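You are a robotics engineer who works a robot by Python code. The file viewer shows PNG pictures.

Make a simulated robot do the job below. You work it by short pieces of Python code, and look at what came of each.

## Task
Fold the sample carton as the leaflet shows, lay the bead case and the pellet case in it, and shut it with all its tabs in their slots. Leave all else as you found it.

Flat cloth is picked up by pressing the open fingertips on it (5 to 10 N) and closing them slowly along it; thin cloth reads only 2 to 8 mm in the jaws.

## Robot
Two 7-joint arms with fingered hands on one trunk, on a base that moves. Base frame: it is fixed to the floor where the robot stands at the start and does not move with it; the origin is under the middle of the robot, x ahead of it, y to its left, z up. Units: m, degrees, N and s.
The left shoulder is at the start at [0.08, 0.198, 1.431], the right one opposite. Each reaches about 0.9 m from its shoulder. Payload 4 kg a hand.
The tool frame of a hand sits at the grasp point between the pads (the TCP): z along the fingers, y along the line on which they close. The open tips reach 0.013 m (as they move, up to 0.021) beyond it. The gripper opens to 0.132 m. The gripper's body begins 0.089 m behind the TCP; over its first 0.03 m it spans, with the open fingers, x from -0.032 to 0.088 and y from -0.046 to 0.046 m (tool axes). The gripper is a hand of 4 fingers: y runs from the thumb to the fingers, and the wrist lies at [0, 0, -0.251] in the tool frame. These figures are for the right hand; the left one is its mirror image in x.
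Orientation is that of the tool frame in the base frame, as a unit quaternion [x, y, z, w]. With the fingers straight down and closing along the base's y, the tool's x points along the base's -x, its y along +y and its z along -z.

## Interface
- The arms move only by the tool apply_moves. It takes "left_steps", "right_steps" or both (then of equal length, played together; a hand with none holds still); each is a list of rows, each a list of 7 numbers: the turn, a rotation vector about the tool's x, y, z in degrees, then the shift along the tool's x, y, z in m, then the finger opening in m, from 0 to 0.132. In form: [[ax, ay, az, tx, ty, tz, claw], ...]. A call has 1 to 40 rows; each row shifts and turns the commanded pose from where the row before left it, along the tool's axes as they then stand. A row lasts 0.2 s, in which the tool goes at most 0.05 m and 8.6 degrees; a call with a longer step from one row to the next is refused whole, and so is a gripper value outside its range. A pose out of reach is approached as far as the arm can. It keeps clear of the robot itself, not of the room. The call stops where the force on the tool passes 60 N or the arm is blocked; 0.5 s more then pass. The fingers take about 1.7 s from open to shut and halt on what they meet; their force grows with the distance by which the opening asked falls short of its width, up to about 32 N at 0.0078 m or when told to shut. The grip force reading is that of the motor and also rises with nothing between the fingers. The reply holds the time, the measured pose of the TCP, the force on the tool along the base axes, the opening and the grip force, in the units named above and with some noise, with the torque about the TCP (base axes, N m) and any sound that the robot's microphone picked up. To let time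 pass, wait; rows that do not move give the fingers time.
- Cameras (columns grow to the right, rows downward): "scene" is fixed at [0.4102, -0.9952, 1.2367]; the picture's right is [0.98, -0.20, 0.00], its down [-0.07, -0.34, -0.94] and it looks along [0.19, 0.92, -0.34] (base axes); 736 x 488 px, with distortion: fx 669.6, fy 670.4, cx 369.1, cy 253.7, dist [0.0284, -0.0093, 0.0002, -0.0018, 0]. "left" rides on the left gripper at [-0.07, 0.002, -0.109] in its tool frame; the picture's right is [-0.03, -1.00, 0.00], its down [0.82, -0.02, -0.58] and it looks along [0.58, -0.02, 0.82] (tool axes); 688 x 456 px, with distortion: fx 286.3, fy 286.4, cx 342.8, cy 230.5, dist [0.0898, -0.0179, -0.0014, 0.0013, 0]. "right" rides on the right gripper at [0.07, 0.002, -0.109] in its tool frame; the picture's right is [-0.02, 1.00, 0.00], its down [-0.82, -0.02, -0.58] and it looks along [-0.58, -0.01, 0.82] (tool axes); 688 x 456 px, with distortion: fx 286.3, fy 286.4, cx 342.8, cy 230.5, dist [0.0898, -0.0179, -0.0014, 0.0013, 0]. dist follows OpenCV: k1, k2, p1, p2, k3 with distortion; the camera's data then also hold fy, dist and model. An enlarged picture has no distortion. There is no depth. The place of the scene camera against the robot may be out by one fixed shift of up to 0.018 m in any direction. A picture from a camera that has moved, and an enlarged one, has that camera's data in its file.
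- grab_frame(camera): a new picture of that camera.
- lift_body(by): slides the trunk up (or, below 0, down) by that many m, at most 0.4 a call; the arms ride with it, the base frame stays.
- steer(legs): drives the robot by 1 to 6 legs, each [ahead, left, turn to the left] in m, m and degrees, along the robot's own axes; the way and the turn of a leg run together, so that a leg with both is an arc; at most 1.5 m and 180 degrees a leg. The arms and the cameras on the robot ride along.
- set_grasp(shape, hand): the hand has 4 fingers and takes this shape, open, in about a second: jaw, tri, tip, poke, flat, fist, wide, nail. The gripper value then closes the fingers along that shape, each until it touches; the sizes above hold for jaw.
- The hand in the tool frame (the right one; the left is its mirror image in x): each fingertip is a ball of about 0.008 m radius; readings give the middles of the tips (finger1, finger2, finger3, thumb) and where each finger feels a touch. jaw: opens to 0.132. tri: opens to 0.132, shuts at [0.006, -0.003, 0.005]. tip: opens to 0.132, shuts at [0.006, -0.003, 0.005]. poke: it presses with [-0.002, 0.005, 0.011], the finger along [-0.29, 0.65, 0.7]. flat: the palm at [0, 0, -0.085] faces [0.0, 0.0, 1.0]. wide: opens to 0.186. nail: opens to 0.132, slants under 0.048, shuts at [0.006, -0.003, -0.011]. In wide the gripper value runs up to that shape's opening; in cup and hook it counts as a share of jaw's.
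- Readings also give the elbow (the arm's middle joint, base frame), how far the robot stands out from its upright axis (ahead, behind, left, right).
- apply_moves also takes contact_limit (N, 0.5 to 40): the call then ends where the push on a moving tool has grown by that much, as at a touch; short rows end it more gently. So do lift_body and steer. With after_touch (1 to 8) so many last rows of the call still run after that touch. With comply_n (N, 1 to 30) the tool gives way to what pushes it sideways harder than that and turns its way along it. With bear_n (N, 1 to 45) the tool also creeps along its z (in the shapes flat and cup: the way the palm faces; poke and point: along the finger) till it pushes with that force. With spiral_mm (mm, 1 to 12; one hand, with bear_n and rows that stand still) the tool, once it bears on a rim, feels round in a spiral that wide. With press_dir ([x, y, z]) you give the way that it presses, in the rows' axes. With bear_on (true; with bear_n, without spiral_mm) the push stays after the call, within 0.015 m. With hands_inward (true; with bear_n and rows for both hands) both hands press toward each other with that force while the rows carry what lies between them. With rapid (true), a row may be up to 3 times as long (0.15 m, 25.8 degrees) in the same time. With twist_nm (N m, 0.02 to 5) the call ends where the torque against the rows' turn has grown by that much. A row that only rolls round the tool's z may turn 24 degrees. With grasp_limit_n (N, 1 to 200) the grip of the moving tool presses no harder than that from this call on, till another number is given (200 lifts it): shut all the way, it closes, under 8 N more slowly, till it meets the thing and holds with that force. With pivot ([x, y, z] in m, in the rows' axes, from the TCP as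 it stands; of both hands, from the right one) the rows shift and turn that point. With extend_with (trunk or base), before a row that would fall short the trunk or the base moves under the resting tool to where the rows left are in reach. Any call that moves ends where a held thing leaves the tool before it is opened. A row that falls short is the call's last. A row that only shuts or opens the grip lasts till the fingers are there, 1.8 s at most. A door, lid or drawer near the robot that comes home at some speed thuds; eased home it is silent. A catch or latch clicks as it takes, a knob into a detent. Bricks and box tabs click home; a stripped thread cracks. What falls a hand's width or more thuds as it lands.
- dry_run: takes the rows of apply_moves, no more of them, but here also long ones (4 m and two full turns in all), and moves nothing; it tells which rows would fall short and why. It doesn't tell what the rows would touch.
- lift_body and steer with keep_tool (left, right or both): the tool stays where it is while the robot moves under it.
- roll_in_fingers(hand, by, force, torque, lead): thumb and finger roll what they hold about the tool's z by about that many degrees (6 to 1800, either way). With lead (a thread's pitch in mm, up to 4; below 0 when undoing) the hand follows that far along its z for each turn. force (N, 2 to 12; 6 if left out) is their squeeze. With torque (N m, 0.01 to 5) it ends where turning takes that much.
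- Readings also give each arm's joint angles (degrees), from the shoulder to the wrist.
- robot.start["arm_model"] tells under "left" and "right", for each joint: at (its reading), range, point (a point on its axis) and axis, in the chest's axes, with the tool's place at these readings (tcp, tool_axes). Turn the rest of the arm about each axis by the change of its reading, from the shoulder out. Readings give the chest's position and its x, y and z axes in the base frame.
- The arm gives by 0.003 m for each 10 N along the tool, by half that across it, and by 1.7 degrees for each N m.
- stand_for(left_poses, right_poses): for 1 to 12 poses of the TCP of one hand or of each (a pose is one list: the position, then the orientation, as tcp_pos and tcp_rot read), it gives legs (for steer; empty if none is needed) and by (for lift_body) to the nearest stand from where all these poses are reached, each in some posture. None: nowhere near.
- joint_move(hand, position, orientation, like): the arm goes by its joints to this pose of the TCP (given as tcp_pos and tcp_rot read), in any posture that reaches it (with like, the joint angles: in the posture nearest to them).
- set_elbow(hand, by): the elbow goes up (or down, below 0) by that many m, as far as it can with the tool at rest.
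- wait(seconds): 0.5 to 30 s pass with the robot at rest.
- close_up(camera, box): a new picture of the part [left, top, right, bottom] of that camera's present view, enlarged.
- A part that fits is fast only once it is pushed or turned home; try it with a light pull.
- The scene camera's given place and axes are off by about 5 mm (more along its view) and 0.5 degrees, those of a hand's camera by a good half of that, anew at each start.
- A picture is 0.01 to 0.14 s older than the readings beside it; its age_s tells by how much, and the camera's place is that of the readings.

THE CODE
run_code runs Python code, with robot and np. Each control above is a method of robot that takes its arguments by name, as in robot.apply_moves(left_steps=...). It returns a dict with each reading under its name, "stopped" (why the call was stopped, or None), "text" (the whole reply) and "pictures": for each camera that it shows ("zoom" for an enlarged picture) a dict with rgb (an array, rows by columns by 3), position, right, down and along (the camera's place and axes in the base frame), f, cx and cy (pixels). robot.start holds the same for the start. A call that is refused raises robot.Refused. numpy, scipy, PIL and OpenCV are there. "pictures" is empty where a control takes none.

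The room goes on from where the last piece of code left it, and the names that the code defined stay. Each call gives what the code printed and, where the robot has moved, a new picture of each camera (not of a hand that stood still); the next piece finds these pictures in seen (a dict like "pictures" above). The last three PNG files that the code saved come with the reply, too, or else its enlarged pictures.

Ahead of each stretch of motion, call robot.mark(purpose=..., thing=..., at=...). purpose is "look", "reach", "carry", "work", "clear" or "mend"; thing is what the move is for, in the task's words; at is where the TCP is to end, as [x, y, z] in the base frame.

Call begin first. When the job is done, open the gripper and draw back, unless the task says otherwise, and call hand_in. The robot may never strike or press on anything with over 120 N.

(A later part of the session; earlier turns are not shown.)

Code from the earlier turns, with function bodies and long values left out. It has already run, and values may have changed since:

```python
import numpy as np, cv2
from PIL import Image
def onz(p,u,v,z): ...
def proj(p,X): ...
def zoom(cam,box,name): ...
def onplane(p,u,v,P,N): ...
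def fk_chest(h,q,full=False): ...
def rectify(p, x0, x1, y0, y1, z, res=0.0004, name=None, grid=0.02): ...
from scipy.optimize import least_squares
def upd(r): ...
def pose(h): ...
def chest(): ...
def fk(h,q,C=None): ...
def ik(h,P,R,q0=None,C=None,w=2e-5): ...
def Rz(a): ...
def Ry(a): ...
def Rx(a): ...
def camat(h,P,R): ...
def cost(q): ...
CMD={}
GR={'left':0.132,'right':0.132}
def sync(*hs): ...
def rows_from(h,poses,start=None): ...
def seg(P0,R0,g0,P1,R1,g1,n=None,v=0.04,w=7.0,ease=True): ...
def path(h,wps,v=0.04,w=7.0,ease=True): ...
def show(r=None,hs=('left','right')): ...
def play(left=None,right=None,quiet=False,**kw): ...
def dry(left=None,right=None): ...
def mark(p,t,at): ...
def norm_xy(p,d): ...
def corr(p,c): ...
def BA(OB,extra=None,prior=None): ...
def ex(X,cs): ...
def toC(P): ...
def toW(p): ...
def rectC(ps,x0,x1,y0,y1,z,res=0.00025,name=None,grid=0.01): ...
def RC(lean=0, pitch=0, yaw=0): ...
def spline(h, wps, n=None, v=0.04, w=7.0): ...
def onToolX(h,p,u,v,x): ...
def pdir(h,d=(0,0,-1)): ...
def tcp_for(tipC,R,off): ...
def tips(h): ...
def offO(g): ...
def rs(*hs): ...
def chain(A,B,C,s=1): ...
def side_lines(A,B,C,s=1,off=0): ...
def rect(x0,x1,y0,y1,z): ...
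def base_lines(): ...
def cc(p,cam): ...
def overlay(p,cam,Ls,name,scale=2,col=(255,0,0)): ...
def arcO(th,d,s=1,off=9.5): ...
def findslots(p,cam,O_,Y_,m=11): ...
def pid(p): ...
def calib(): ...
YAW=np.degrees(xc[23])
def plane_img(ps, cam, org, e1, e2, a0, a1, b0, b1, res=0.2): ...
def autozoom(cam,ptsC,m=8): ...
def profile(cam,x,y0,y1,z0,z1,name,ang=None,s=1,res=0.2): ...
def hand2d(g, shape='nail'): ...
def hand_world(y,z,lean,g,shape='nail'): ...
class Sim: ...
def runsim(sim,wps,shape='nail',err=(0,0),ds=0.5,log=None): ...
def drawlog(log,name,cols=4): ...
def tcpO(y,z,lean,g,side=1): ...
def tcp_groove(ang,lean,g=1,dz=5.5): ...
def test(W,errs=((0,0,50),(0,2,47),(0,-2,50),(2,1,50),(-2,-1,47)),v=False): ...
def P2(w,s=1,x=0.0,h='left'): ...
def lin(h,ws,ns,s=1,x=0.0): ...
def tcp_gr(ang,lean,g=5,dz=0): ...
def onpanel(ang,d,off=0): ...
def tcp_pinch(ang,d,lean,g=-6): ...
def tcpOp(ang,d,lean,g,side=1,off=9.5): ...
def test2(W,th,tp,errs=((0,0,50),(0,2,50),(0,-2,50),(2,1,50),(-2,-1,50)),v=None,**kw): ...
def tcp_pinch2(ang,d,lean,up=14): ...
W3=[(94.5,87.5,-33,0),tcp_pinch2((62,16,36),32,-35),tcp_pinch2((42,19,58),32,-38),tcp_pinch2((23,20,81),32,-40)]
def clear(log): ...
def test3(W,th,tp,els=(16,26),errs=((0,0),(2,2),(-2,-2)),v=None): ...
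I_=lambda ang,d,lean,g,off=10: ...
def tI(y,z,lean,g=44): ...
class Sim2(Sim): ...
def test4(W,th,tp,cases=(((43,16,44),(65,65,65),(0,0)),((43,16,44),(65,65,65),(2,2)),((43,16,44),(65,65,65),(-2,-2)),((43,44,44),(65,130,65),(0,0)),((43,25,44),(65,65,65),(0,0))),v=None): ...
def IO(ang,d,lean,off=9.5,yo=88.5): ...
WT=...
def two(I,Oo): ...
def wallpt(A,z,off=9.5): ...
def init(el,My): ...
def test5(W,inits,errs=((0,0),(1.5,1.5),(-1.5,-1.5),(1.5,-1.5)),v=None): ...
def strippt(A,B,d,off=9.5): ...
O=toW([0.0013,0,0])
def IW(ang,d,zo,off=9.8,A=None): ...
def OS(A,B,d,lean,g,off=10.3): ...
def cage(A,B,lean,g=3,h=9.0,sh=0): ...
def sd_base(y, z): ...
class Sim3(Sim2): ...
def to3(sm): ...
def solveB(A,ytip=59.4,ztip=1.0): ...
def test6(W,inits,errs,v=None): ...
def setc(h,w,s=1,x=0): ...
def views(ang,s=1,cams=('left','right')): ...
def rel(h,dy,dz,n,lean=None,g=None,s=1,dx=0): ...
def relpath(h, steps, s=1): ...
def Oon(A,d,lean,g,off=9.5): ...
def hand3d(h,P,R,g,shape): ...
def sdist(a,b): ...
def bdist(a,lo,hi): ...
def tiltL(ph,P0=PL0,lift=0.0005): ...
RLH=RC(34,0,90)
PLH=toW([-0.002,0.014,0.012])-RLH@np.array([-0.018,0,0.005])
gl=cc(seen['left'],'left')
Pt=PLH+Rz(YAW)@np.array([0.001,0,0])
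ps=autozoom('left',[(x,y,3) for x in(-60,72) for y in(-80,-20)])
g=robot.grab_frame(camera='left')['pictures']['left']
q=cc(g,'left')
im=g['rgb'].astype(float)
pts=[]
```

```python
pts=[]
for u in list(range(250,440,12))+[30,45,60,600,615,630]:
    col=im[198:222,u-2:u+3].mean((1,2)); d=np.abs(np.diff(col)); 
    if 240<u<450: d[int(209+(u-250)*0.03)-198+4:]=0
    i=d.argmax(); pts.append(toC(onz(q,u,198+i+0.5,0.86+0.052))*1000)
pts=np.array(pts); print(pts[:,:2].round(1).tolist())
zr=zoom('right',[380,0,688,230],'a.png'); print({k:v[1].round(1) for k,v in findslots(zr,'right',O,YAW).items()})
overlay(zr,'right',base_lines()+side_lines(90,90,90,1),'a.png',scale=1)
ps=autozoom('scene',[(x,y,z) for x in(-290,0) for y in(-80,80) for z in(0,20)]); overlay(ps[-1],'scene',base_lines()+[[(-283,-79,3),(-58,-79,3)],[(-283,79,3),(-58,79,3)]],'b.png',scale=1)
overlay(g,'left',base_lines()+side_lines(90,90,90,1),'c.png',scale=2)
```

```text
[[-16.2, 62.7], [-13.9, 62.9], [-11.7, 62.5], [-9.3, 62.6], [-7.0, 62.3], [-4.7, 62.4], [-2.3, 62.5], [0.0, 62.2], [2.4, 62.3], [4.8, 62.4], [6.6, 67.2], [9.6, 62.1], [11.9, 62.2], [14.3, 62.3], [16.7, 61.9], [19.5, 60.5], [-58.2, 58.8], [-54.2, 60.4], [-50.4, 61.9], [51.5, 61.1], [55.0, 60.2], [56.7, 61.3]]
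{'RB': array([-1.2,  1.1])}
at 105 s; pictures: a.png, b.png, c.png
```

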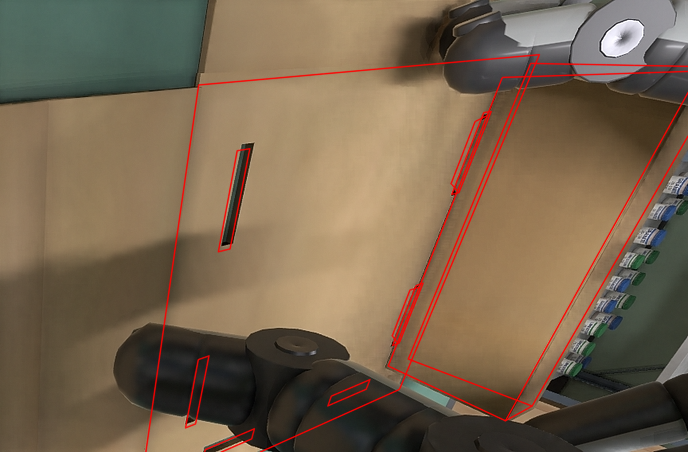

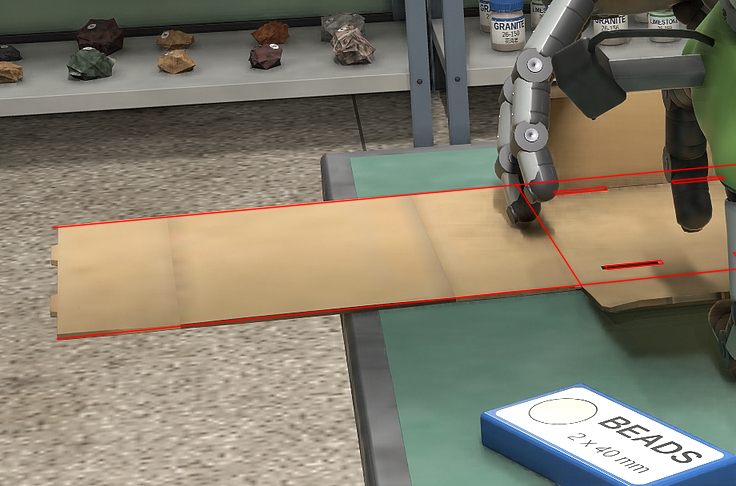

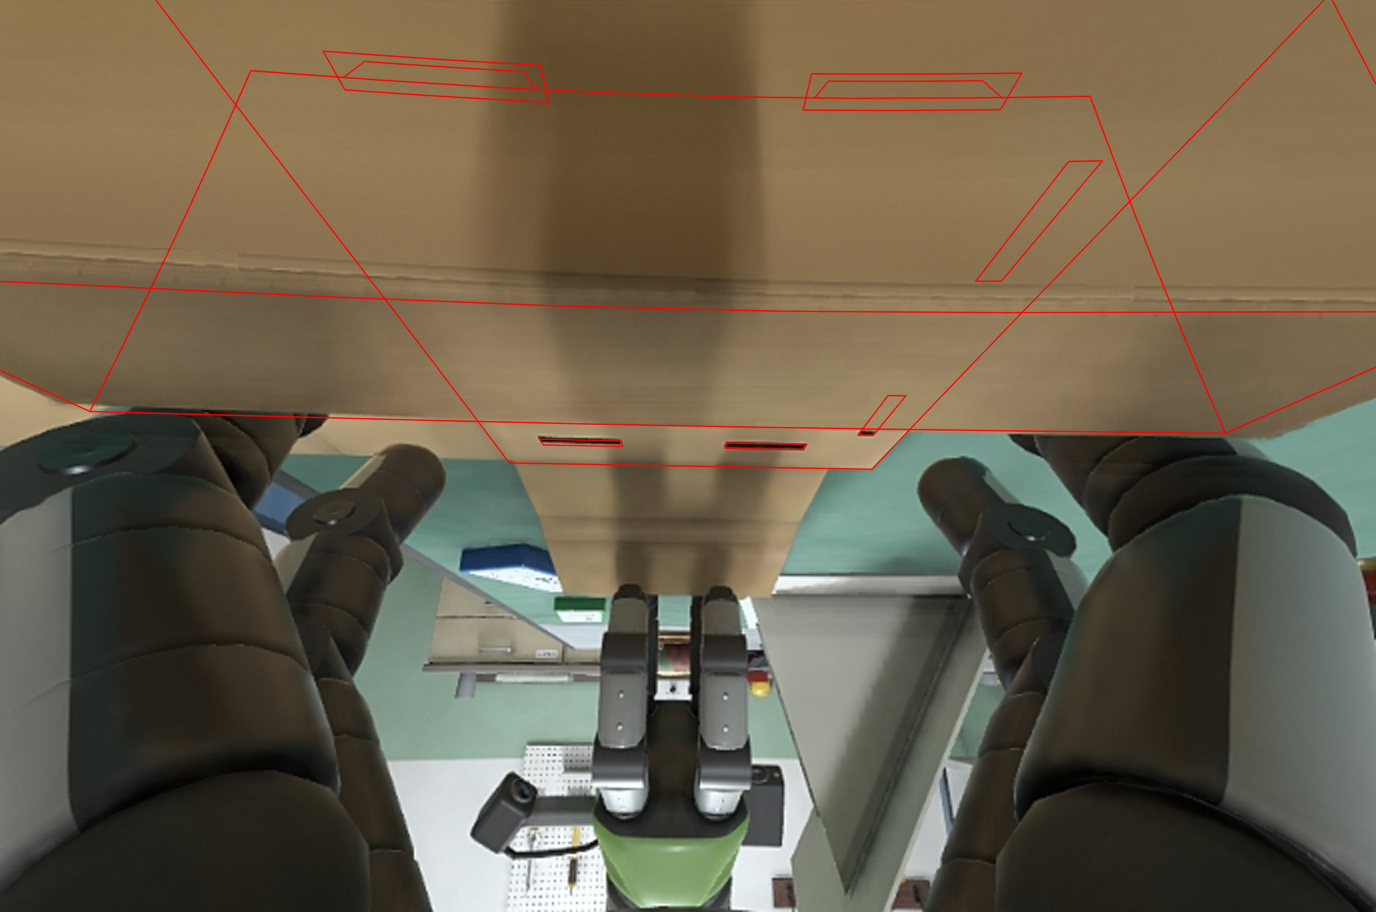

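```python
O=toW([-0.0003,0.0009,0]); YAW=3.3
def rotw(w,da):
    a=np.radians(da); d=np.array(w[:2])-[79,1.5]
    return (79+d[0]*np.cos(a)-d[1]*np.sin(a),1.5+d[0]*np.sin(a)+d[1]*np.cos(a),w[2]-da,w[3])
W3r=[rotw(w,-9) for w in W3]; print(np.round(W3r,1))
ths=np.linspace(14,82,13)[1:]
ws=[Oon(t,99,30-(t-14)/68*50,44-(t-14)/68*24) for t in ths]
ws+=[Oon(79,96,-23,8),W3r[0]]
print(np.round(ws,1))
HL=hand3d('left',*pose('left'),112,'jaw')
print([sdist(HL,hand3d('right',*P2(w,-1,0,'right')[:2],w[3],'nail'))[0] for w in ws+W3r])
rs('right')
pr=lin('right',ws,[1]*12+[2,1],-1)
pr+= [pr[-1]]*2
mark('work','right side wall of the carton',pr[-1][0])
r=play(right=pr,grasp_limit_n=200)
print(tips('right').round(1)); print(tips('left').round(1))
profile('right',53,-20,-170,-10,130,'a.png',(76,0,0),-1,res=0.25)
ps=autozoom('scene',[(x,y,z) for x in(-70,70) for y in(-150,-50) for z in(0,130)]); Image.fromarray(ps[-1]['rgb']).save('c.png')
```

```text
[[107.8  84.  -24.    0. ]
 [113.5  77.6 -26.    0. ]
 [128.3  61.8 -29.    0. ]
 [136.8  41.5 -31.    0. ]]
[[144.5  28.6  25.8  42. ]
 [142.5  35.4  21.7  40. ]
 [139.7  42.   17.5  38. ]
 [136.2  48.3  13.3  36. ]
 [132.1  54.3   9.2  34. ]
 [127.4  59.8   5.   32. ]
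 [122.2  65.    0.8  30. ]
 [116.3  69.5  -3.3  28. ]
 [110.1  73.6  -7.5  26. ]
 [103.4  77.  -11.7  24. ]
 [ 96.3  79.7 -15.8  22. ]
 [ 89.   81.7 -20.   20. ]
 [ 99.9  79.1 -23.    8. ]
 [107.8  84.  -24.    0. ]]
[89.9, 87.9, 85.7, 83.2, 80.6, 77.8, 72.8, 65.1, 57.3, 49.5, 41.6, 33.9, 45.4, 55.7, 55.7, 49.2, 44.1, 39.5]
t 108.5 stopped: None
right [0.5962 0.0065 0.939 ] err [-1.1  2.1 -5. ] [ 0.2  0.1 -0.3] F [0.3, 7.0, -9.0] T [0.21, -0.06, -0.21] w 0.0069 gf 32.2 q [-38.4, 6.8, 51.0, 33.5, 28.8, -132.3, -8.7]
  > left_mean force: [-2.12, -4.3, 22.58]
  > left_still pressing with: 20
  > left_touch: [[-0.0224, 0.0723, 0.012], -, -, [-0.0215, -0.0644, 0.0101]]
  > right_mean force: [0.34, 6.11, -9.61]
  > right_touch: [[0.0194, 0.001, -0.008], [-0.0176, 0.0012, -0.0079], [-0.0187, -0.0039, -0.0141], [0.0185, -0.003, -0.0161]]
  > right joints allow a turn about the tool's z of: [180.0, -170.0]
[[ -18.5  -94.1   89.4]
 [  16.7  -94.1   89.2]
 [  16.9 -108.    94.8]
 [ -19.9 -107.3   96.8]]
[[-63.5  12.6  13.1]
 [-60.4 -17.8  32.6]
 [ 67.6 -14.5  31.4]
 [ 66.2  15.4  10.6]]
at 109 s; pictures: scene, right, a.png, c.png
```

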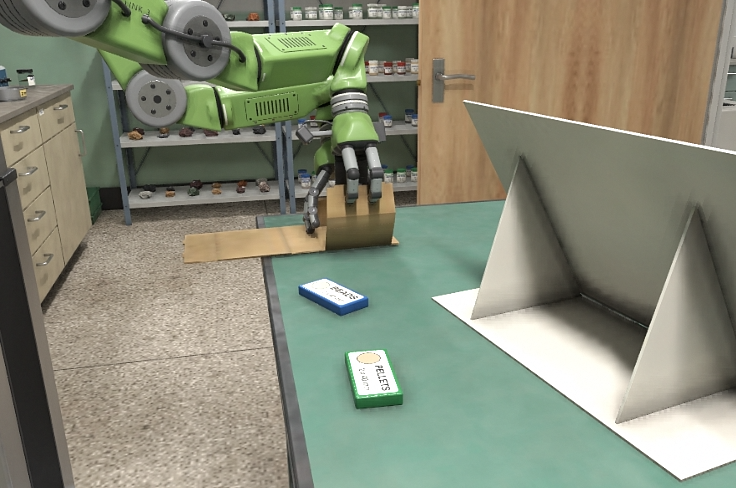

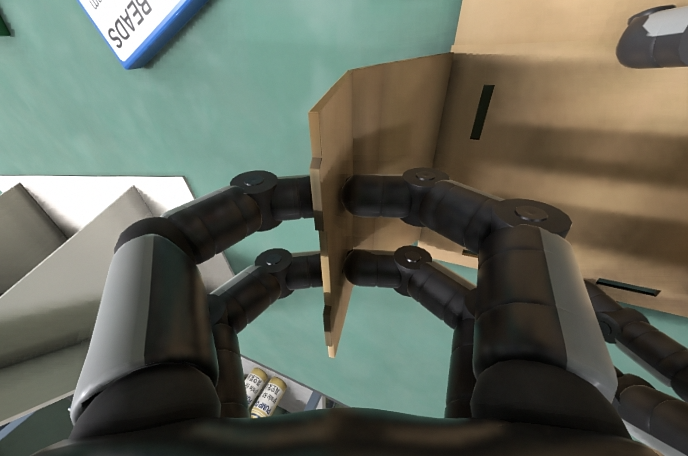

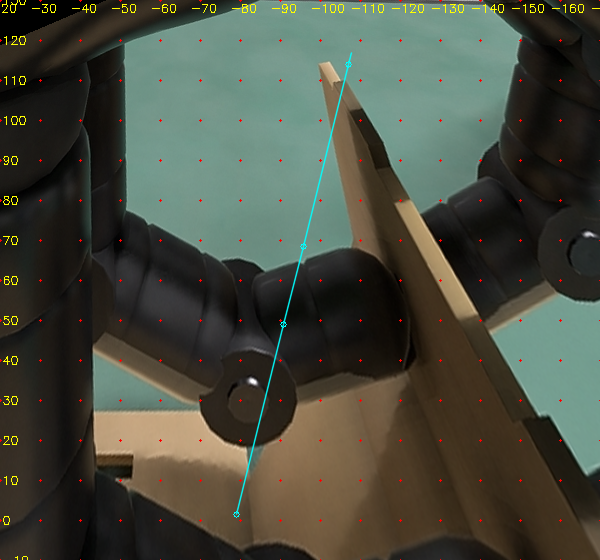

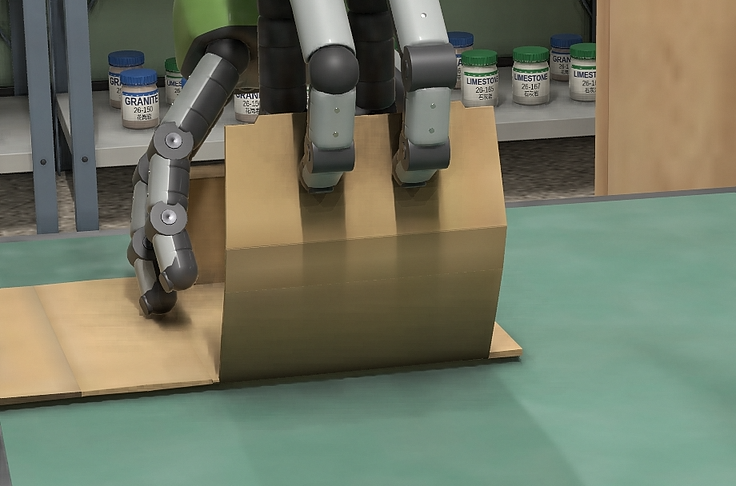

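```python
print({k:v[1].round(1) for k,v in findslots(seen['right'],'right',O,YAW).items()})
# keep the commanded pose (the arm is being pulled 5 mm by the card)
pr=lin('right',W3r[1:],[1,3,3],-1); pr+=[pr[-1]]*4
mark('work','inner panel crease of the right side wall',pr[-1][0])
r=play(right=pr)
print(tips('right').round(1)); print(tips('left').round(1))
print({k:v[1].round(1) for k,v in findslots(robot.grab_frame(camera='right')['pictures']['right'],'right',O,YAW).items()})
profile('right',-56,-50,-190,-10,90,'a.png',(14,20,81),-1,res=0.25)
ps=autozoom('scene',[(x,y,z) for x in(-70,70) for y in(-150,-50) for z in(0,100)]); overlay(ps[-1],'scene',side_lines(14,20,81,-1),'c.png',scale=1)
```

```text
{'RB': array([-0.2, -2.4])}
t 110.9 stopped: None
right [ 0.5982 -0.0258  0.9015] err [-0.8 -1.2 -0. ] [ 0.3 -0.4 -0.2] F [-3.0, 3.3, 1.6] T [0.11, -0.12, -0.14] w 0.0067 gf 32.2 q [-38.1, 10.8, 41.9, 31.1, 19.2, -126.4, -11.1]
  > left_mean force: [-1.65, -1.47, 19.63]
  > left_still pressing with: 20
  > left_touch: [[-0.023, 0.0691, 0.0132], -, -, [-0.0224, -0.0671, 0.0104]]
  > right_mean force: [-2.41, 2.24, 1.38]
  > right_touch: [[0.0177, 0.0003, -0.0074], [-0.0189, 0.0015, -0.0082], [-0.0184, -0.0031, -0.0101], [0.0171, -0.0032, -0.0142]]
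  > right joints allow a turn about the tool's z of: [180.0, -160.0]
[[ -18.5 -125.3   50.3]
 [  16.8 -125.3   50.3]
 [  16.8 -138.5   58.7]
 [ -19.1 -138.4   58.4]]
[[-62.6  14.2  11.8]
 [-61.  -16.7  31.7]
 [ 67.1 -14.2  30.1]
 [ 66.8  15.8  10. ]]
{}
at 111 s; pictures: scene, right, a.png, c.png
```

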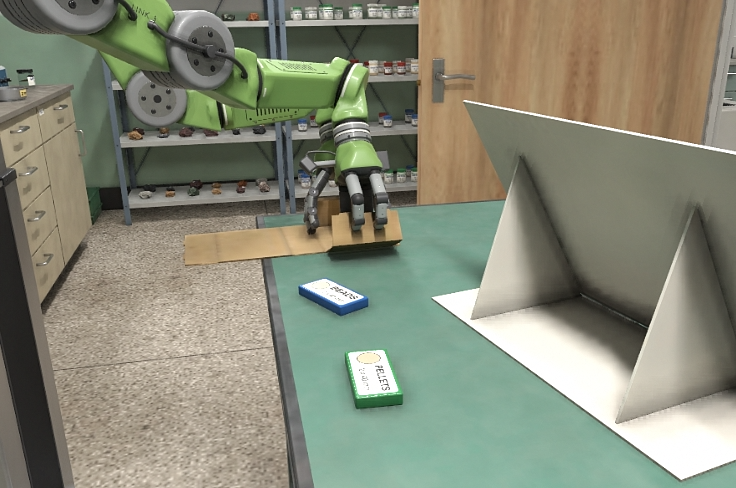

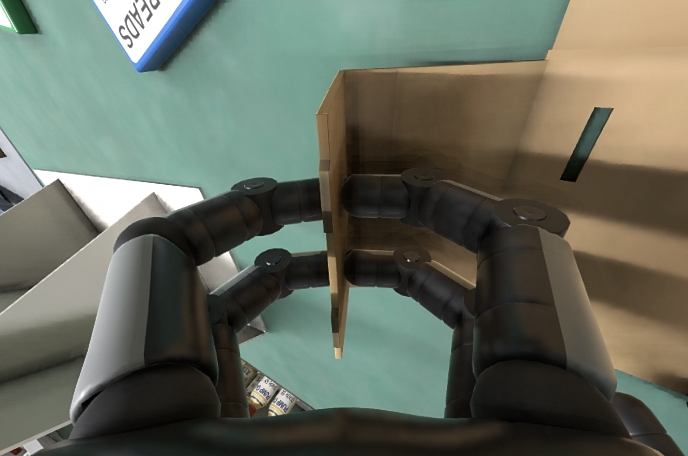

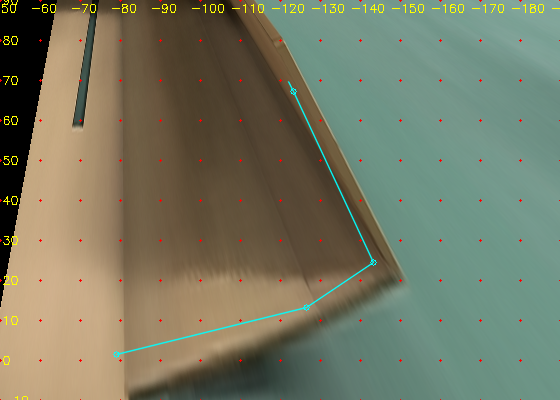

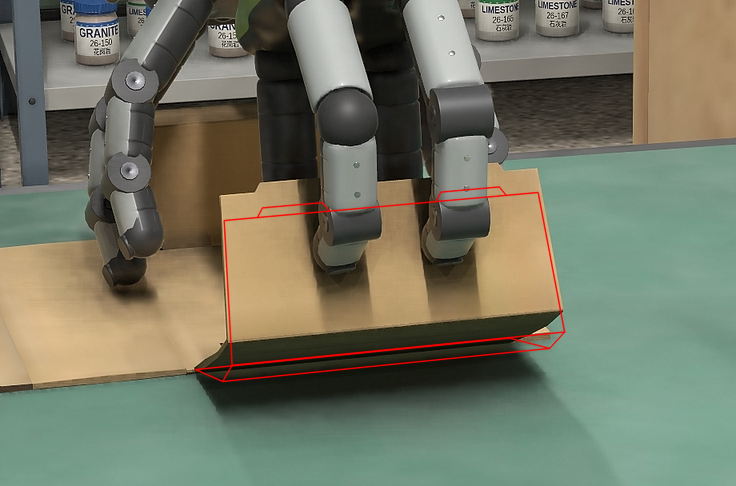

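```python
zs_=ps[-1]; gr=robot.grab_frame(camera='right')['pictures']['right']
def fitchain(obs,x0,s=-1,free=(1,1)):
    # obs: (pic,cam,node,x,off,u,v): off>0 outer face
    def pt(x,node,xx,off):
        c=chain(*x[:3]); ph=np.radians(np.cumsum(x[:3])); i=min(max(node-1,0),2); j=min(node,2)
        n_=np.array([np.sin(ph[i])+np.sin(ph[j]),-np.cos(ph[i])-np.cos(ph[j])]); n_/=np.linalg.norm(n_)
        p=c[node]+off*n_; return toW(np.array([xx+x[3],s*p[0]+x[4],p[1]])/1000)
    def f(x): return np.r_[np.concatenate([(proj(cc(p,cam),pt(x,nd,xx,off))[0]-[u,v])*np.linalg.norm(np.array(p['position'])-O)/p['f']*1000 for p,cam,nd,xx,off,u,v in obs]),x[3]*0.1/free[0],x[4]*0.1/free[1]]
    r_=least_squares(f,list(x0)+[0,0]); return r_.x.round(1),r_.fun.round(1)
obs=[(zs_,'scene',2,-56,1,228,342),(zs_,'scene',2,56,1,563,311),(zs_,'scene',3,-53,1.5,221,196),(zs_,'scene',3,53,1.5,540,169),
     (gr,'right',2,-56,0,343,70),(gr,'right',3,-53,0,322,113),(gr,'right',3,53,0,338,358),(gr,'right',0,-56,-1,546,61)]
print(fitchain(obs,(20,10,85)))
zr=zoom('right',[500,20,688,220],'a.png'); print({k:v[1].round(1) for k,v in findslots(zr,'right',O,YAW).items()})
overlay(zr,'right',base_lines(),'a.png',scale=1)
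ps=autozoom('left',[(x,y,3) for x in(-60,72) for y in(-80,-20)]); print({k:v[1].round(1) for k,v in findslots(ps[-1],'left',O,YAW).items()})
overlay(ps[-1],'left',base_lines(),'b.png',scale=1)
```

```text
(array([20. , 23.4, 70.8, -1.2, -2.9]), array([-0.2,  0.8, -0.7,  0.1, -0.4,  0.2, -1.7, -0. , -0.2,  0.7, -0.6,
        1.4,  0.8, -0.5, -0. , -0.6, -0.1, -0.3]))
{}
{'RF': array([ 0.7, -4.1])}
at 111 s; pictures: a.png, b.png
```

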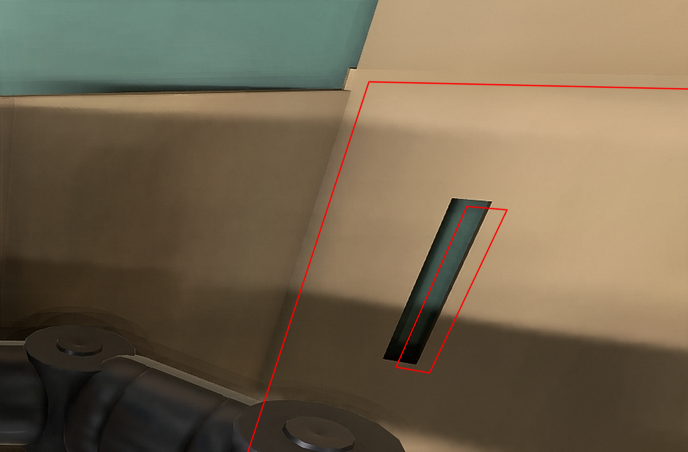

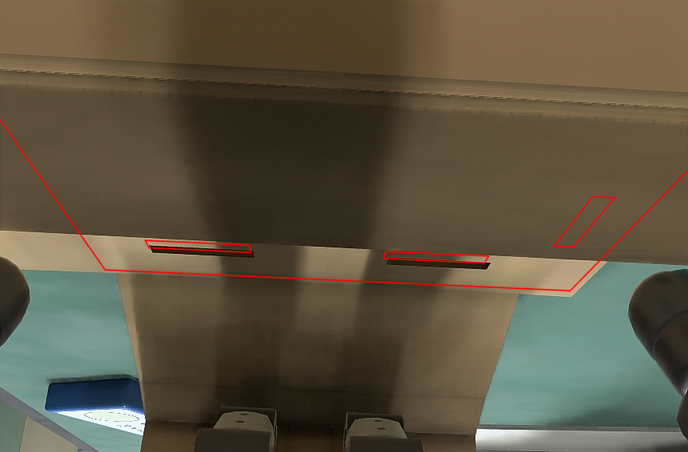

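```python
O=toW([-0.0007,-0.003,0])
c_=toC(pose('right')[0])*1000; cur=(-c_[1],c_[2],-31,5); print(c_)
WS1=[cur,(134,50,-28,26),tI(112,104,-8,38),tI(128,116,14,42),tI(150,113,30,42),tI(158,94,35,42)]
WS2=[tI(140,88,35,42),tI(112,97,34,42)]+[tuple(w) for w in WT[4:]]
print(np.round(WS1+WS2,1))
def drawlog2(log,name,cols=4):
    ims=[]
    for th,c in log:
        im=np.full((340,480,3),255,np.uint8); T=lambda y,z:(int((220-y)*2),int((165-z)*2))
        cv2.line(im,T(79,1.5),T(-20,1.5),(200,150,80),6)
        pts=chain(*np.degrees(th)); cv2.polylines(im,[np.array([T(*p) for p in pts])],False,(200,150,80),6)
        for y,z,r_ in c: cv2.circle(im,T(y,z),int(r_*2),(0,0,0),1,cv2.LINE_AA)
        cv2.putText(im,str(np.degrees(th).round(0)),(5,20),0,0.6,(0,0,0)); ims.append(im)
    while len(ims)%cols: ims.append(np.full_like(ims[0],255))
    Image.fromarray(np.vstack([np.hstack(ims[i:i+cols]) for i in range(0,len(ims),cols)])).save(name)
for n_,tp in enumerate([(43,0,41),(37,0,37),(47,2,47)]):
    sim=Sim2((20,22,72),tp,el=(44,45,46),My=(55,200,55)); log=[]
    res=runsim(sim,WS1+WS2,log=log,ds=1.0)
    print(tp,' '.join('%d/%d/%d'%tuple(x[0]) for x in res),res[-1][1],res[-1][2])
    if n_==0: drawlog2(log,'a.png')
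```

```text
[  -0.125  -134.9485   41.5   ]
[[134.9  41.5 -31.    5. ]
 [134.   50.  -28.   26. ]
 [140.3  96.9  -8.   38. ]
 [153.5  98.3  14.   42. ]
 [169.6  89.   30.   42. ]
 [175.4  68.4  35.   42. ]
 [157.4  62.4  35.   42. ]
 [129.9  71.7  34.   42. ]
 [105.8  78.   32.   42. ]
 [ 68.9  69.9  26.   42. ]
 [ 58.3  55.1  19.   42. ]
 [ 57.9  39.7  12.   41.8]]
(43, 0, 41) 43/0/41 43/0/41 43/0/41 43/0/41 43/0/41 42/2/51 58/3/52 70/4/51 91/7/60 99/11/76 101/14/104 [22.0, 36.0] {(2, 9): 1.6}
(37, 0, 37) 39/0/38 37/0/37 37/0/37 37/0/37 37/0/37 30/5/63 51/6/60 68/6/53 90/9/61 97/12/77 100/14/105 [23.0, 38.0] {(2, 9): 1.5}
(47, 2, 47) 46/2/47 47/2/47 47/2/47 47/2/47 47/2/47 48/2/48 57/4/52 67/5/55 88/9/63 96/12/78 97/16/104 [25.0, 39.0] {(2, 9): 1.4}
at 111 s; pictures: a.png
```

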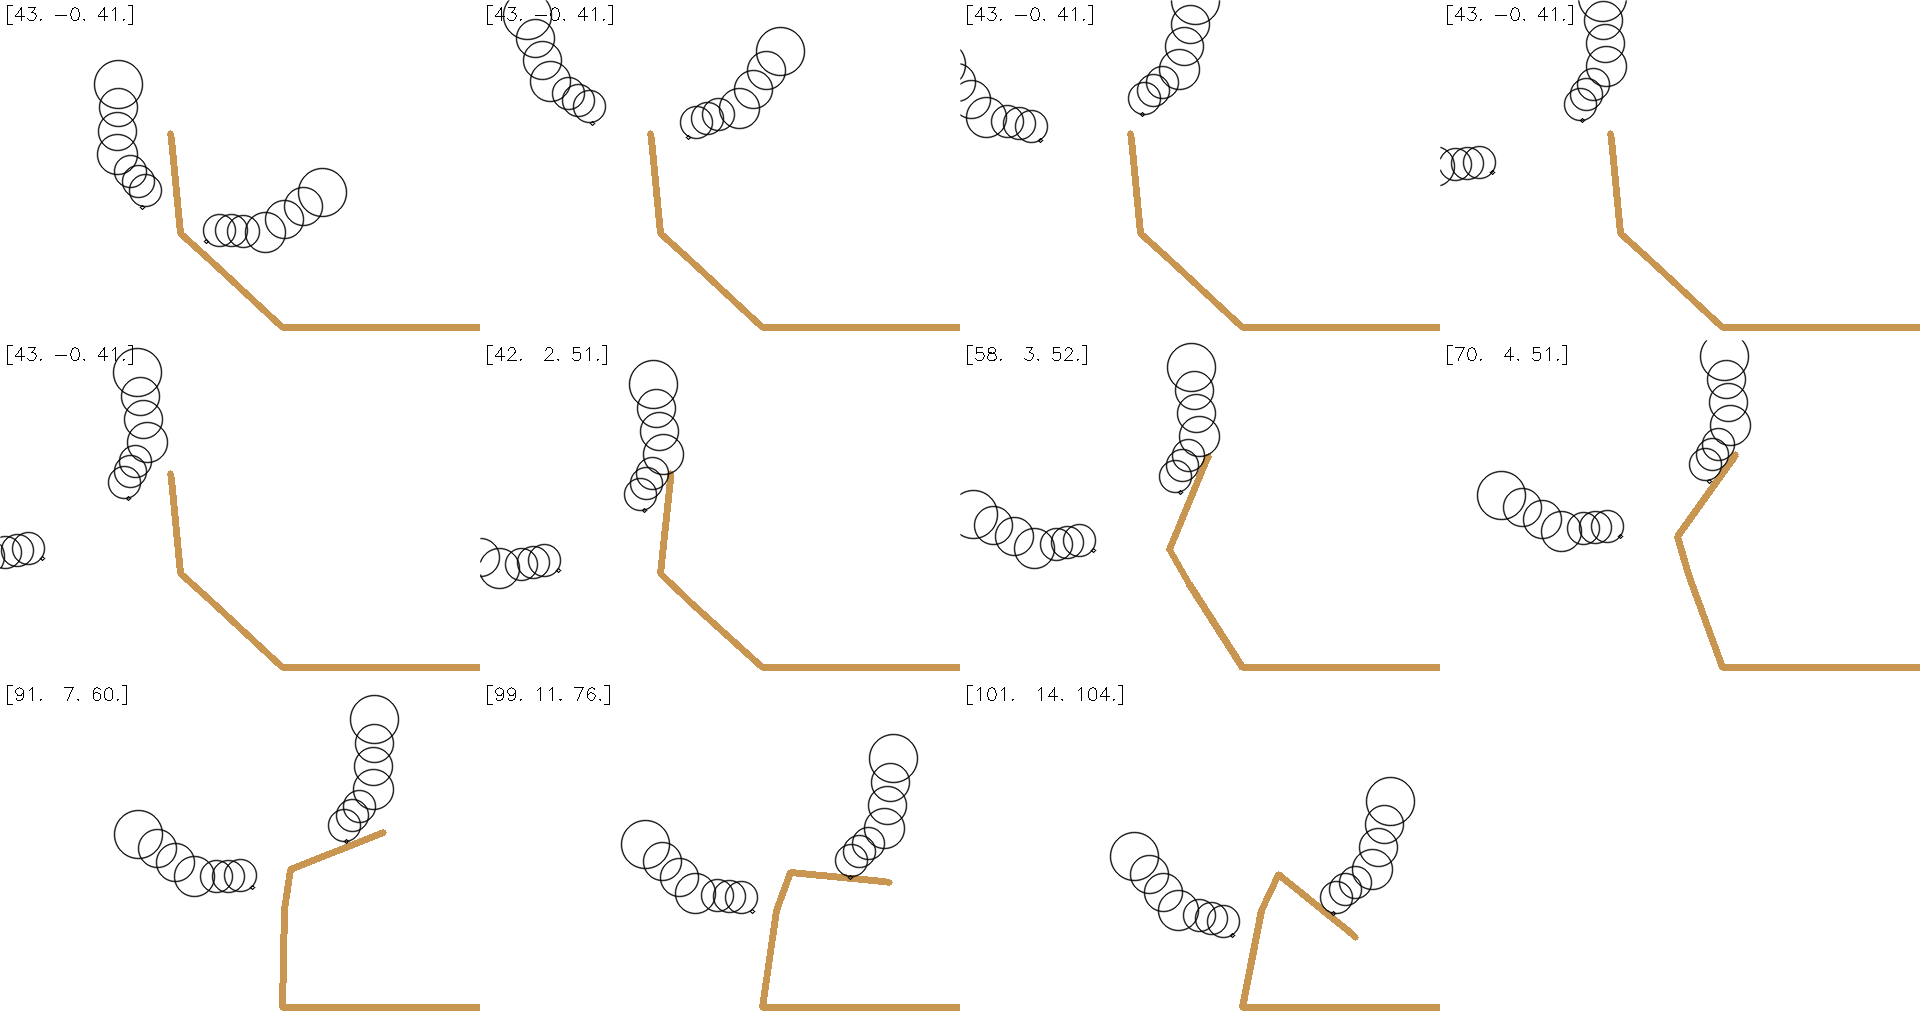

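```python
rs('right')
Pw=lambda w:P2(w,-1,0,'right')
p1=lin('right',[(134.5,44,-30,20)],[2],-1)
sv=(CMD['right'],GR['right']); CMD['right']=p1[-1][:2]; GR['right']=p1[-1][2]
p2=spline('right',[Pw((134,58,-25,30)),Pw(tI(112,104,-6,38)),Pw(tI(128,119,14,42)),Pw(tI(148,116,30,42))],v=0.025)
CMD['right'],GR['right']=sv
pr=p1+p2; print(len(pr))
mark('reach','inner panel of the right side wall',pr[-1][0])
r=play(right=pr)
print(tips('right').round(1)); print(tips('left').round(1))
g=robot.grab_frame(camera='right')['pictures']['right']; print({k:v[1].round(1) for k,v in findslots(g,'right',O,YAW).items()})
ps=autozoom('left',[(x,y,3) for x in(-60,72) for y in(-80,-20)]); print({k:v[1].round(1) for k,v in findslots(ps[-1],'left',O,YAW).items()})
overlay(g,'right',base_lines()+side_lines(43,0,41,-1),'a.png',scale=2)
ps=autozoom('scene',[(x,y,z) for x in(-70,70) for y in(-150,-50) for z in(0,120)]); overlay(ps[-1],'scene',side_lines(43,0,41,-1),'c.png',scale=1)
```

```text
11
t 113.6 stopped: None
right [ 0.6021 -0.0589  0.9525] err [ 1.9 -0.5  0.5] [ 0.  -0.4 -0.1] F [-1.4, 0.4, 0.2] T [0.03, -0.02, 0.01] w 0.0399 gf 0.1 q [-1.9, -17.2, 60.3, 54.6, 71.0, -119.8, -46.6]
  > left_still pressing with: 20
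  > left_touch: [[-0.0224, 0.0692, 0.013], -, -, [-0.0217, -0.0668, 0.012]]
  > right joints allow a turn about the tool's z of: [230.0, -140.0]
[[ -15.9 -149.   116.5]
 [  19.7 -147.9  116.4]
 [  19.9 -198.5   87.6]
 [ -16.3 -198.6   86.4]]
[[-60.8  16.   11.4]
 [-59.3 -13.5  31.6]
 [ 68.7 -11.3  30.3]
 [ 68.   19.1   9.3]]
{}
{'RF': array([ 1.9, -0.6]), 'RB': array([1.9, 0.2])}
at 114 s; pictures: scene, right, a.png, c.png
```

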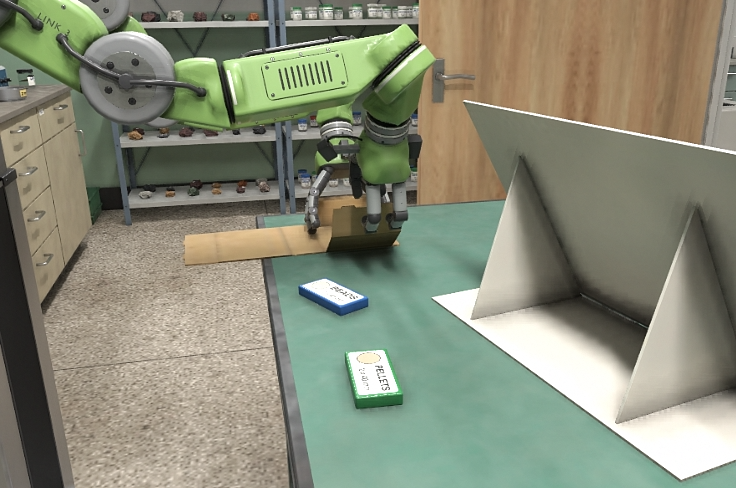

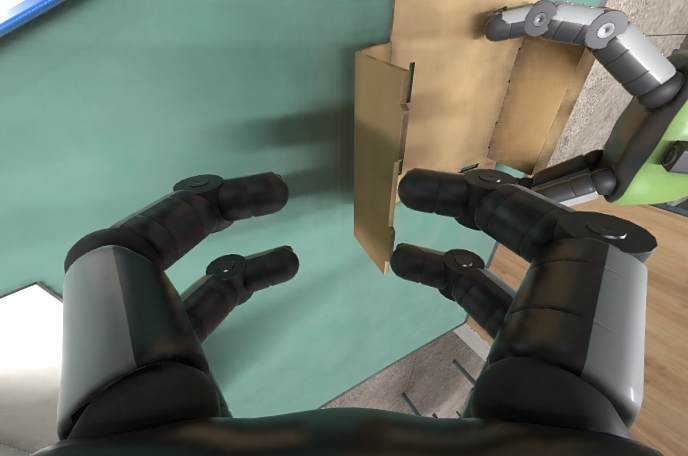

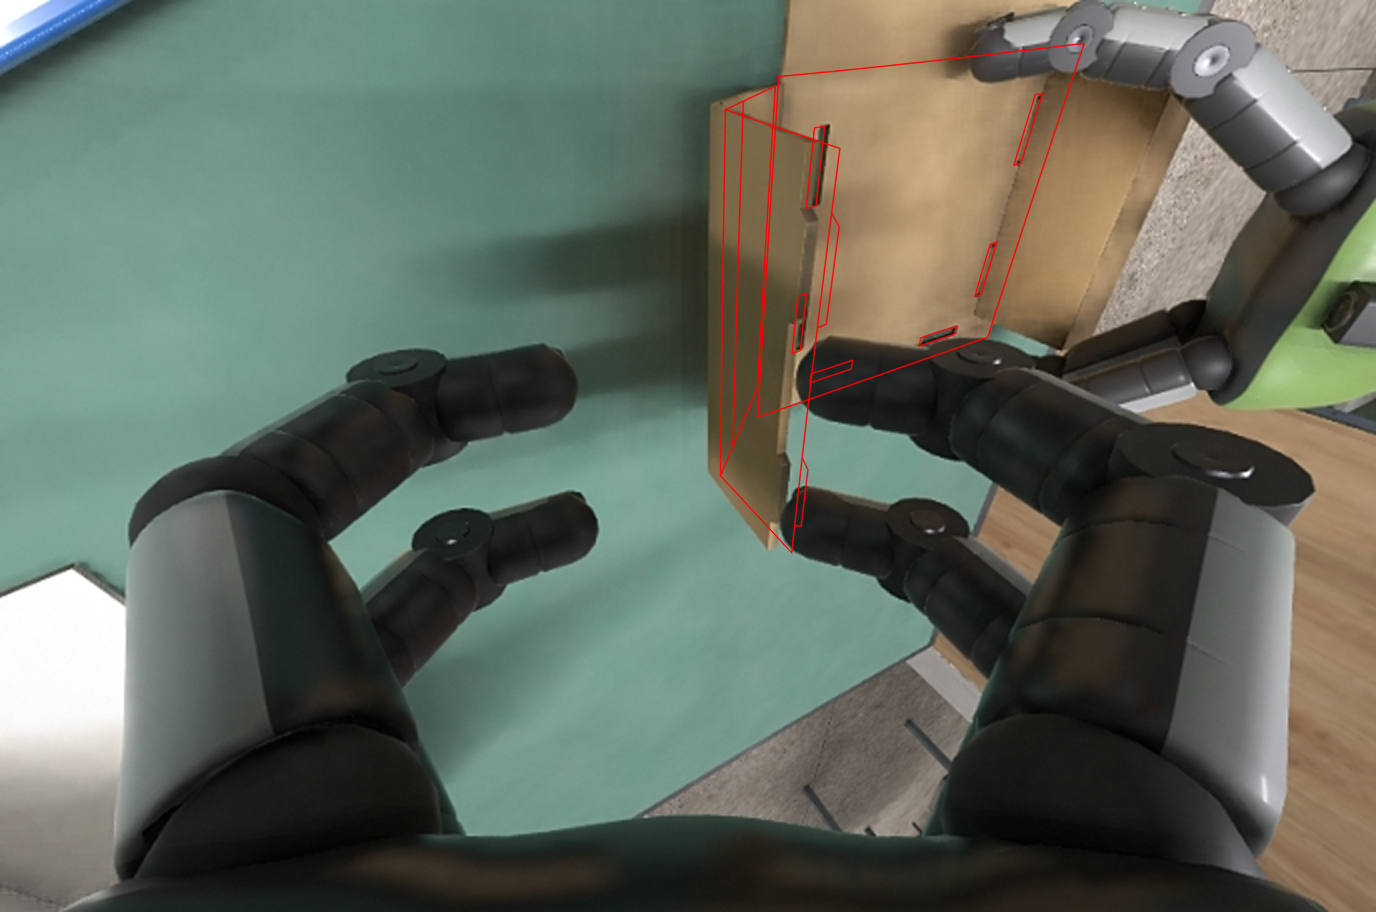

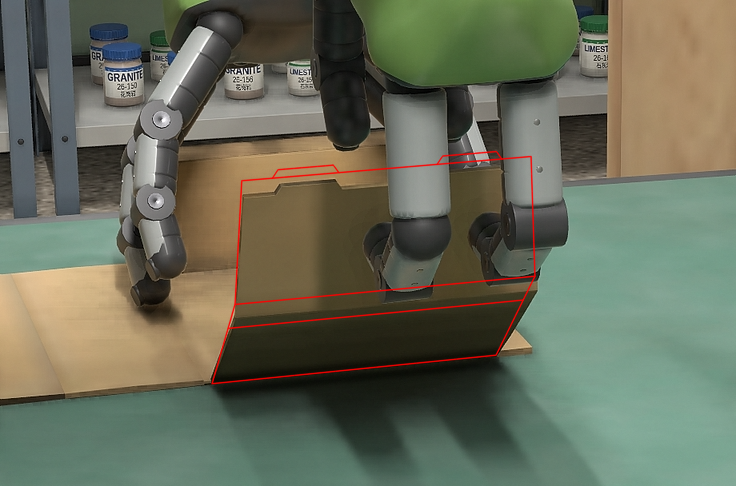

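```python
WS3=[tI(162,104,33,42),tI(161,89,35,42),tI(143,85,35,42),tI(114,95,34,42)]+[tuple(w) for w in WT[4:]]
c_=toC(pose('right')[0])*1000; cur=(-c_[1],c_[2],30,42)
sim=Sim2((38,0,40),(38,0,40),el=(44,45,46),My=(55,200,55)); res=runsim(sim,[cur]+WS3,ds=1.0); print(' '.join('%d/%d/%d'%tuple(x[0]) for x in res))
rs('right')
pr=lin('right',WS3,[1,1,2,2,2,3,2,3],-1)
mark('work','inner panel of the right side wall',pr[-1][0])
r=play(right=pr)
print(tips('right').round(1)); print(tips('left').round(1))
profile('right',56,0,-130,-10,90,'a.png',(100,14,105),-1,res=0.22)
ps=autozoom('scene',[(x,y,z) for x in(-70,70) for y in(-100,-20) for z in(0,80)]); overlay(ps[-1],'scene',side_lines(100,14,105,-1),'c.png',scale=1)
```

```text
38/0/40 38/0/40 39/3/54 55/4/54 69/5/52 91/8/60 98/11/76 101/14/104
t 117.3 stopped: None
right [0.5932 0.0518 0.9018] err [-0.7  0.7  2.1] [-0.3 -0.   0.3] F [-1.0, -0.1, 3.2] T [-0.17, 0.03, 0.01] w 0.0418 gf 0.0 q [-27.0, -6.0, 52.4, 46.9, 45.0, -107.5, -31.9]
  > left_still pressing with: 20
  > left_touch: [[-0.0228, 0.0686, 0.0129], -, -, [-0.0218, -0.0672, 0.0123]]
  > right_touch: [-, -, -, [0.0196, -0.0391, -0.0046]]
  > right joints allow a turn about the tool's z of: [210.0, -140.0]
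[[-18.4 -31.5  58.7]
 [ 17.2 -30.3  58. ]
 [ 18.  -88.1  45.8]
 [-18.9 -88.   45.3]]
[[-60.7  16.9  11.6]
 [-59.6 -13.7  31.4]
 [ 68.4 -11.5  30.1]
 [ 67.5  19.4   9.5]]
at 117 s; pictures: scene, right, a.png, c.png
```

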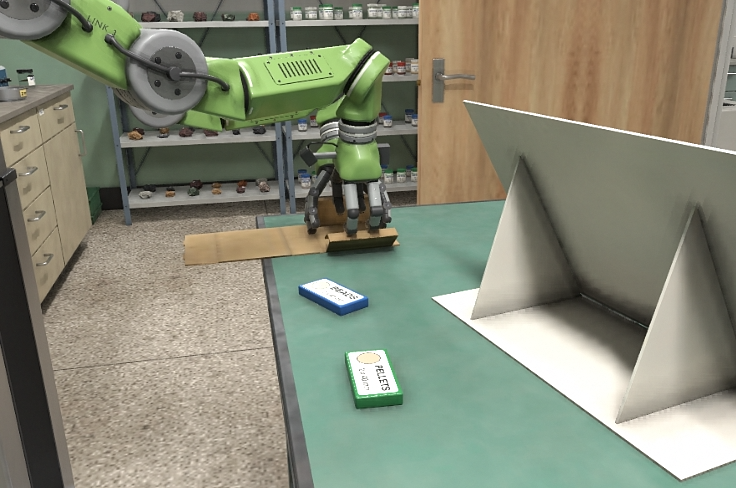

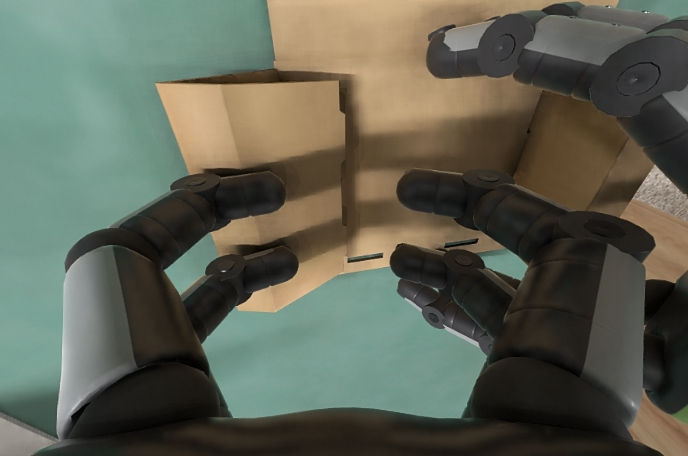

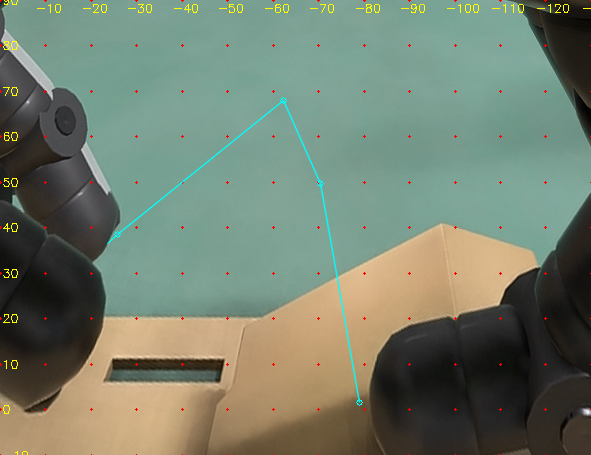

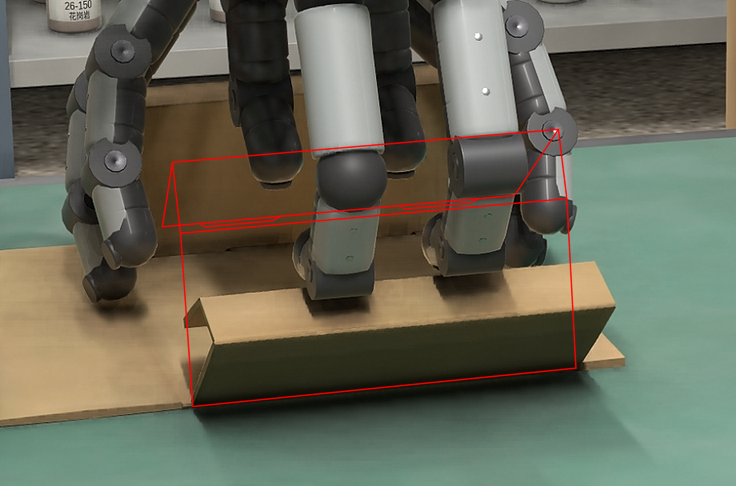

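```python
r=upd(robot.wait(seconds=1.0)); show(r)
zs_=ps[-1]; gr=robot.grab_frame(camera='right')['pictures']['right']
zr=zoom('right',[140,50,400,222],'a.png'); zr2=zoom('right',[200,200,400,332],'b.png')
pl_=autozoom('left',[(x,y,z) for x in(-60,72) for y in(-100,-40) for z in(0,45)]); overlay(pl_[-1],'left',base_lines()+side_lines(42,120,46,-1),'c.png',scale=1)
print({k:v[1].round(1) for k,v in findslots(gr,'right',O,YAW).items()},{k:v[1].round(1) for k,v in findslots(pl_[-1],'left',O,YAW).items()})
```

```text
t 118.4 stopped: None
left [0.5945 0.1148 0.8851] err [ 4.2  1.9 -1.1] [0.4 1.3 0.3] F [0.9, 0.6, 21.6] T [0.22, 1.1, 0.06] w 0.1119 gf 0.0 q [8.3, 1.0, 12.5, 82.1, 75.3, -121.3, -138.1]
right [0.5929 0.0518 0.9017] err [-1.   0.7  2. ] [-0.3  0.1  0.2] F [0.1, -1.1, 1.9] T [-0.09, 0.05, 0.02] w 0.0416 gf 0.1 q [-27.1, -6.1, 52.4, 46.9, 45.0, -107.4, -31.8]
  > left_mean force: [0.57, 1.16, 21.1]
  > left_still pressing with: 20
  > left_touch: [[-0.0233, 0.0688, 0.0129], -, -, [-0.0221, -0.0671, 0.0118]]
  > right_mean force: [-0.81, -0.91, 2.89]
  > right_touch: [-, -, -, [0.0177, -0.0405, -0.0059]]
{'FR': array([1.6, 0.9])} {'RF': array([ 2. , -0.7]), 'RB': array([1.7, 0.1])}
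at 118 s; pictures: scene, a.png, b.png, c.png
```

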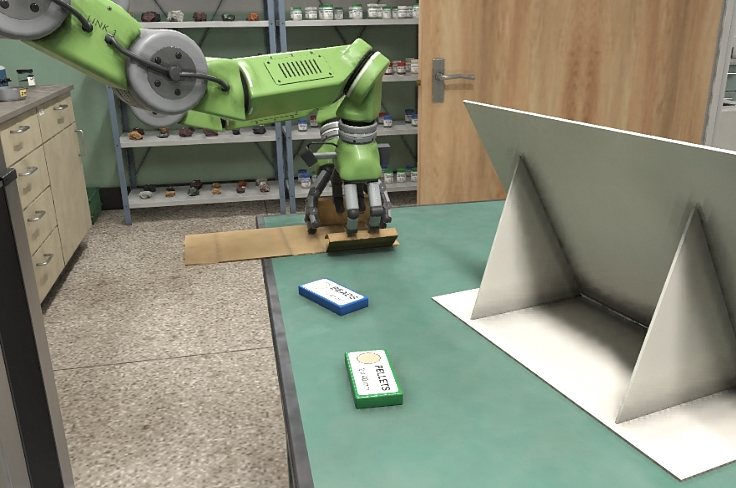

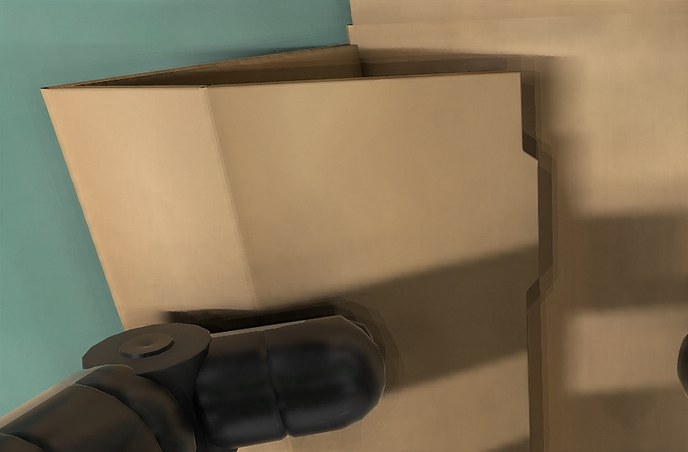

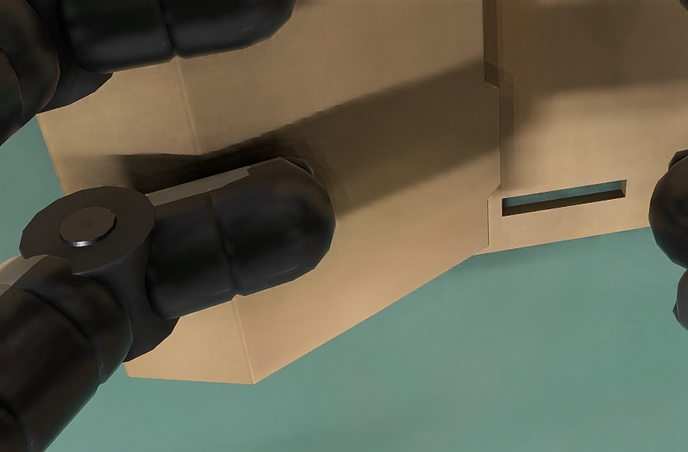

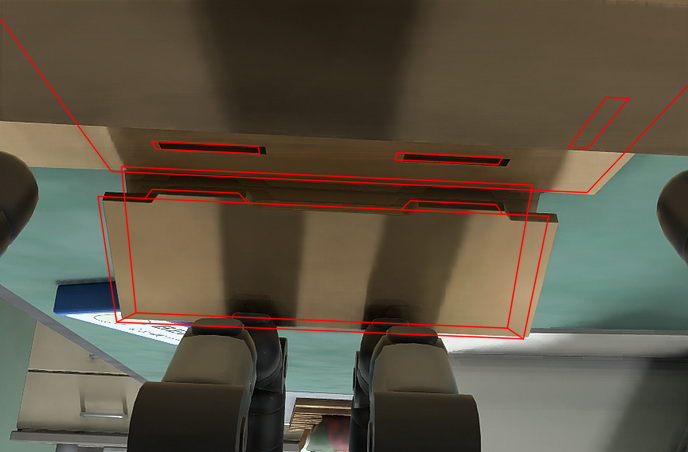

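```python
zl_=pl_[-1]
obs=[(zr,'right',1,-56,1.5,41,88),(zr,'right',2,-56,1.5,205,86),(zr,'right',3,-53,1.5,520,72),(zr,'right',0,-56,-1,357,45),
     (zr2,'right',1,56,1.5,128,376),(zr2,'right',2,56,1.5,254,384),(zr2,'right',3,53,1.5,490,247),
     (zl_,'left',3,-53,1.5,104,200),(zl_,'left',3,53,1.5,557,222),(zl_,'left',2,56,1.5,529,337),
     (zs_,'scene',1,-56,1.5,213,343),(zs_,'scene',1,56,1.5,615,306),(zs_,'scene',2,-56,1.5,201,298),(zs_,'scene',2,56,1.5,595,262)]
x_,f_=fitchain(obs,(42,120,46)); print(x_,f_); print(chain(*x_[:3]).round(1))
print(toC(pose('right')[0])*1000)
```

```text
[ 38.8 124.6  40.3   0.1   1.2] [-0.4  1.3 -0.5  1.4  0.   0.4 -0.2  0.2 -0.  -1.9  0.4 -1.5  0.5 -1.2
 -1.8  0.3 -1.1 -0.1 -1.2 -0.4  1.1 -0.1  0.1 -0.5 -0.2 -0.7 -0.5 -0.9
  0.   0.1]
[[ 79.    1.5]
 [117.2  32.2]
 [ 98.   37.9]
 [ 55.   19. ]
 [ 52.2  17.8]]
[ -0.9492 -57.1721  41.7   ]
at 118 s; pictures: none, as the robot has not moved
```

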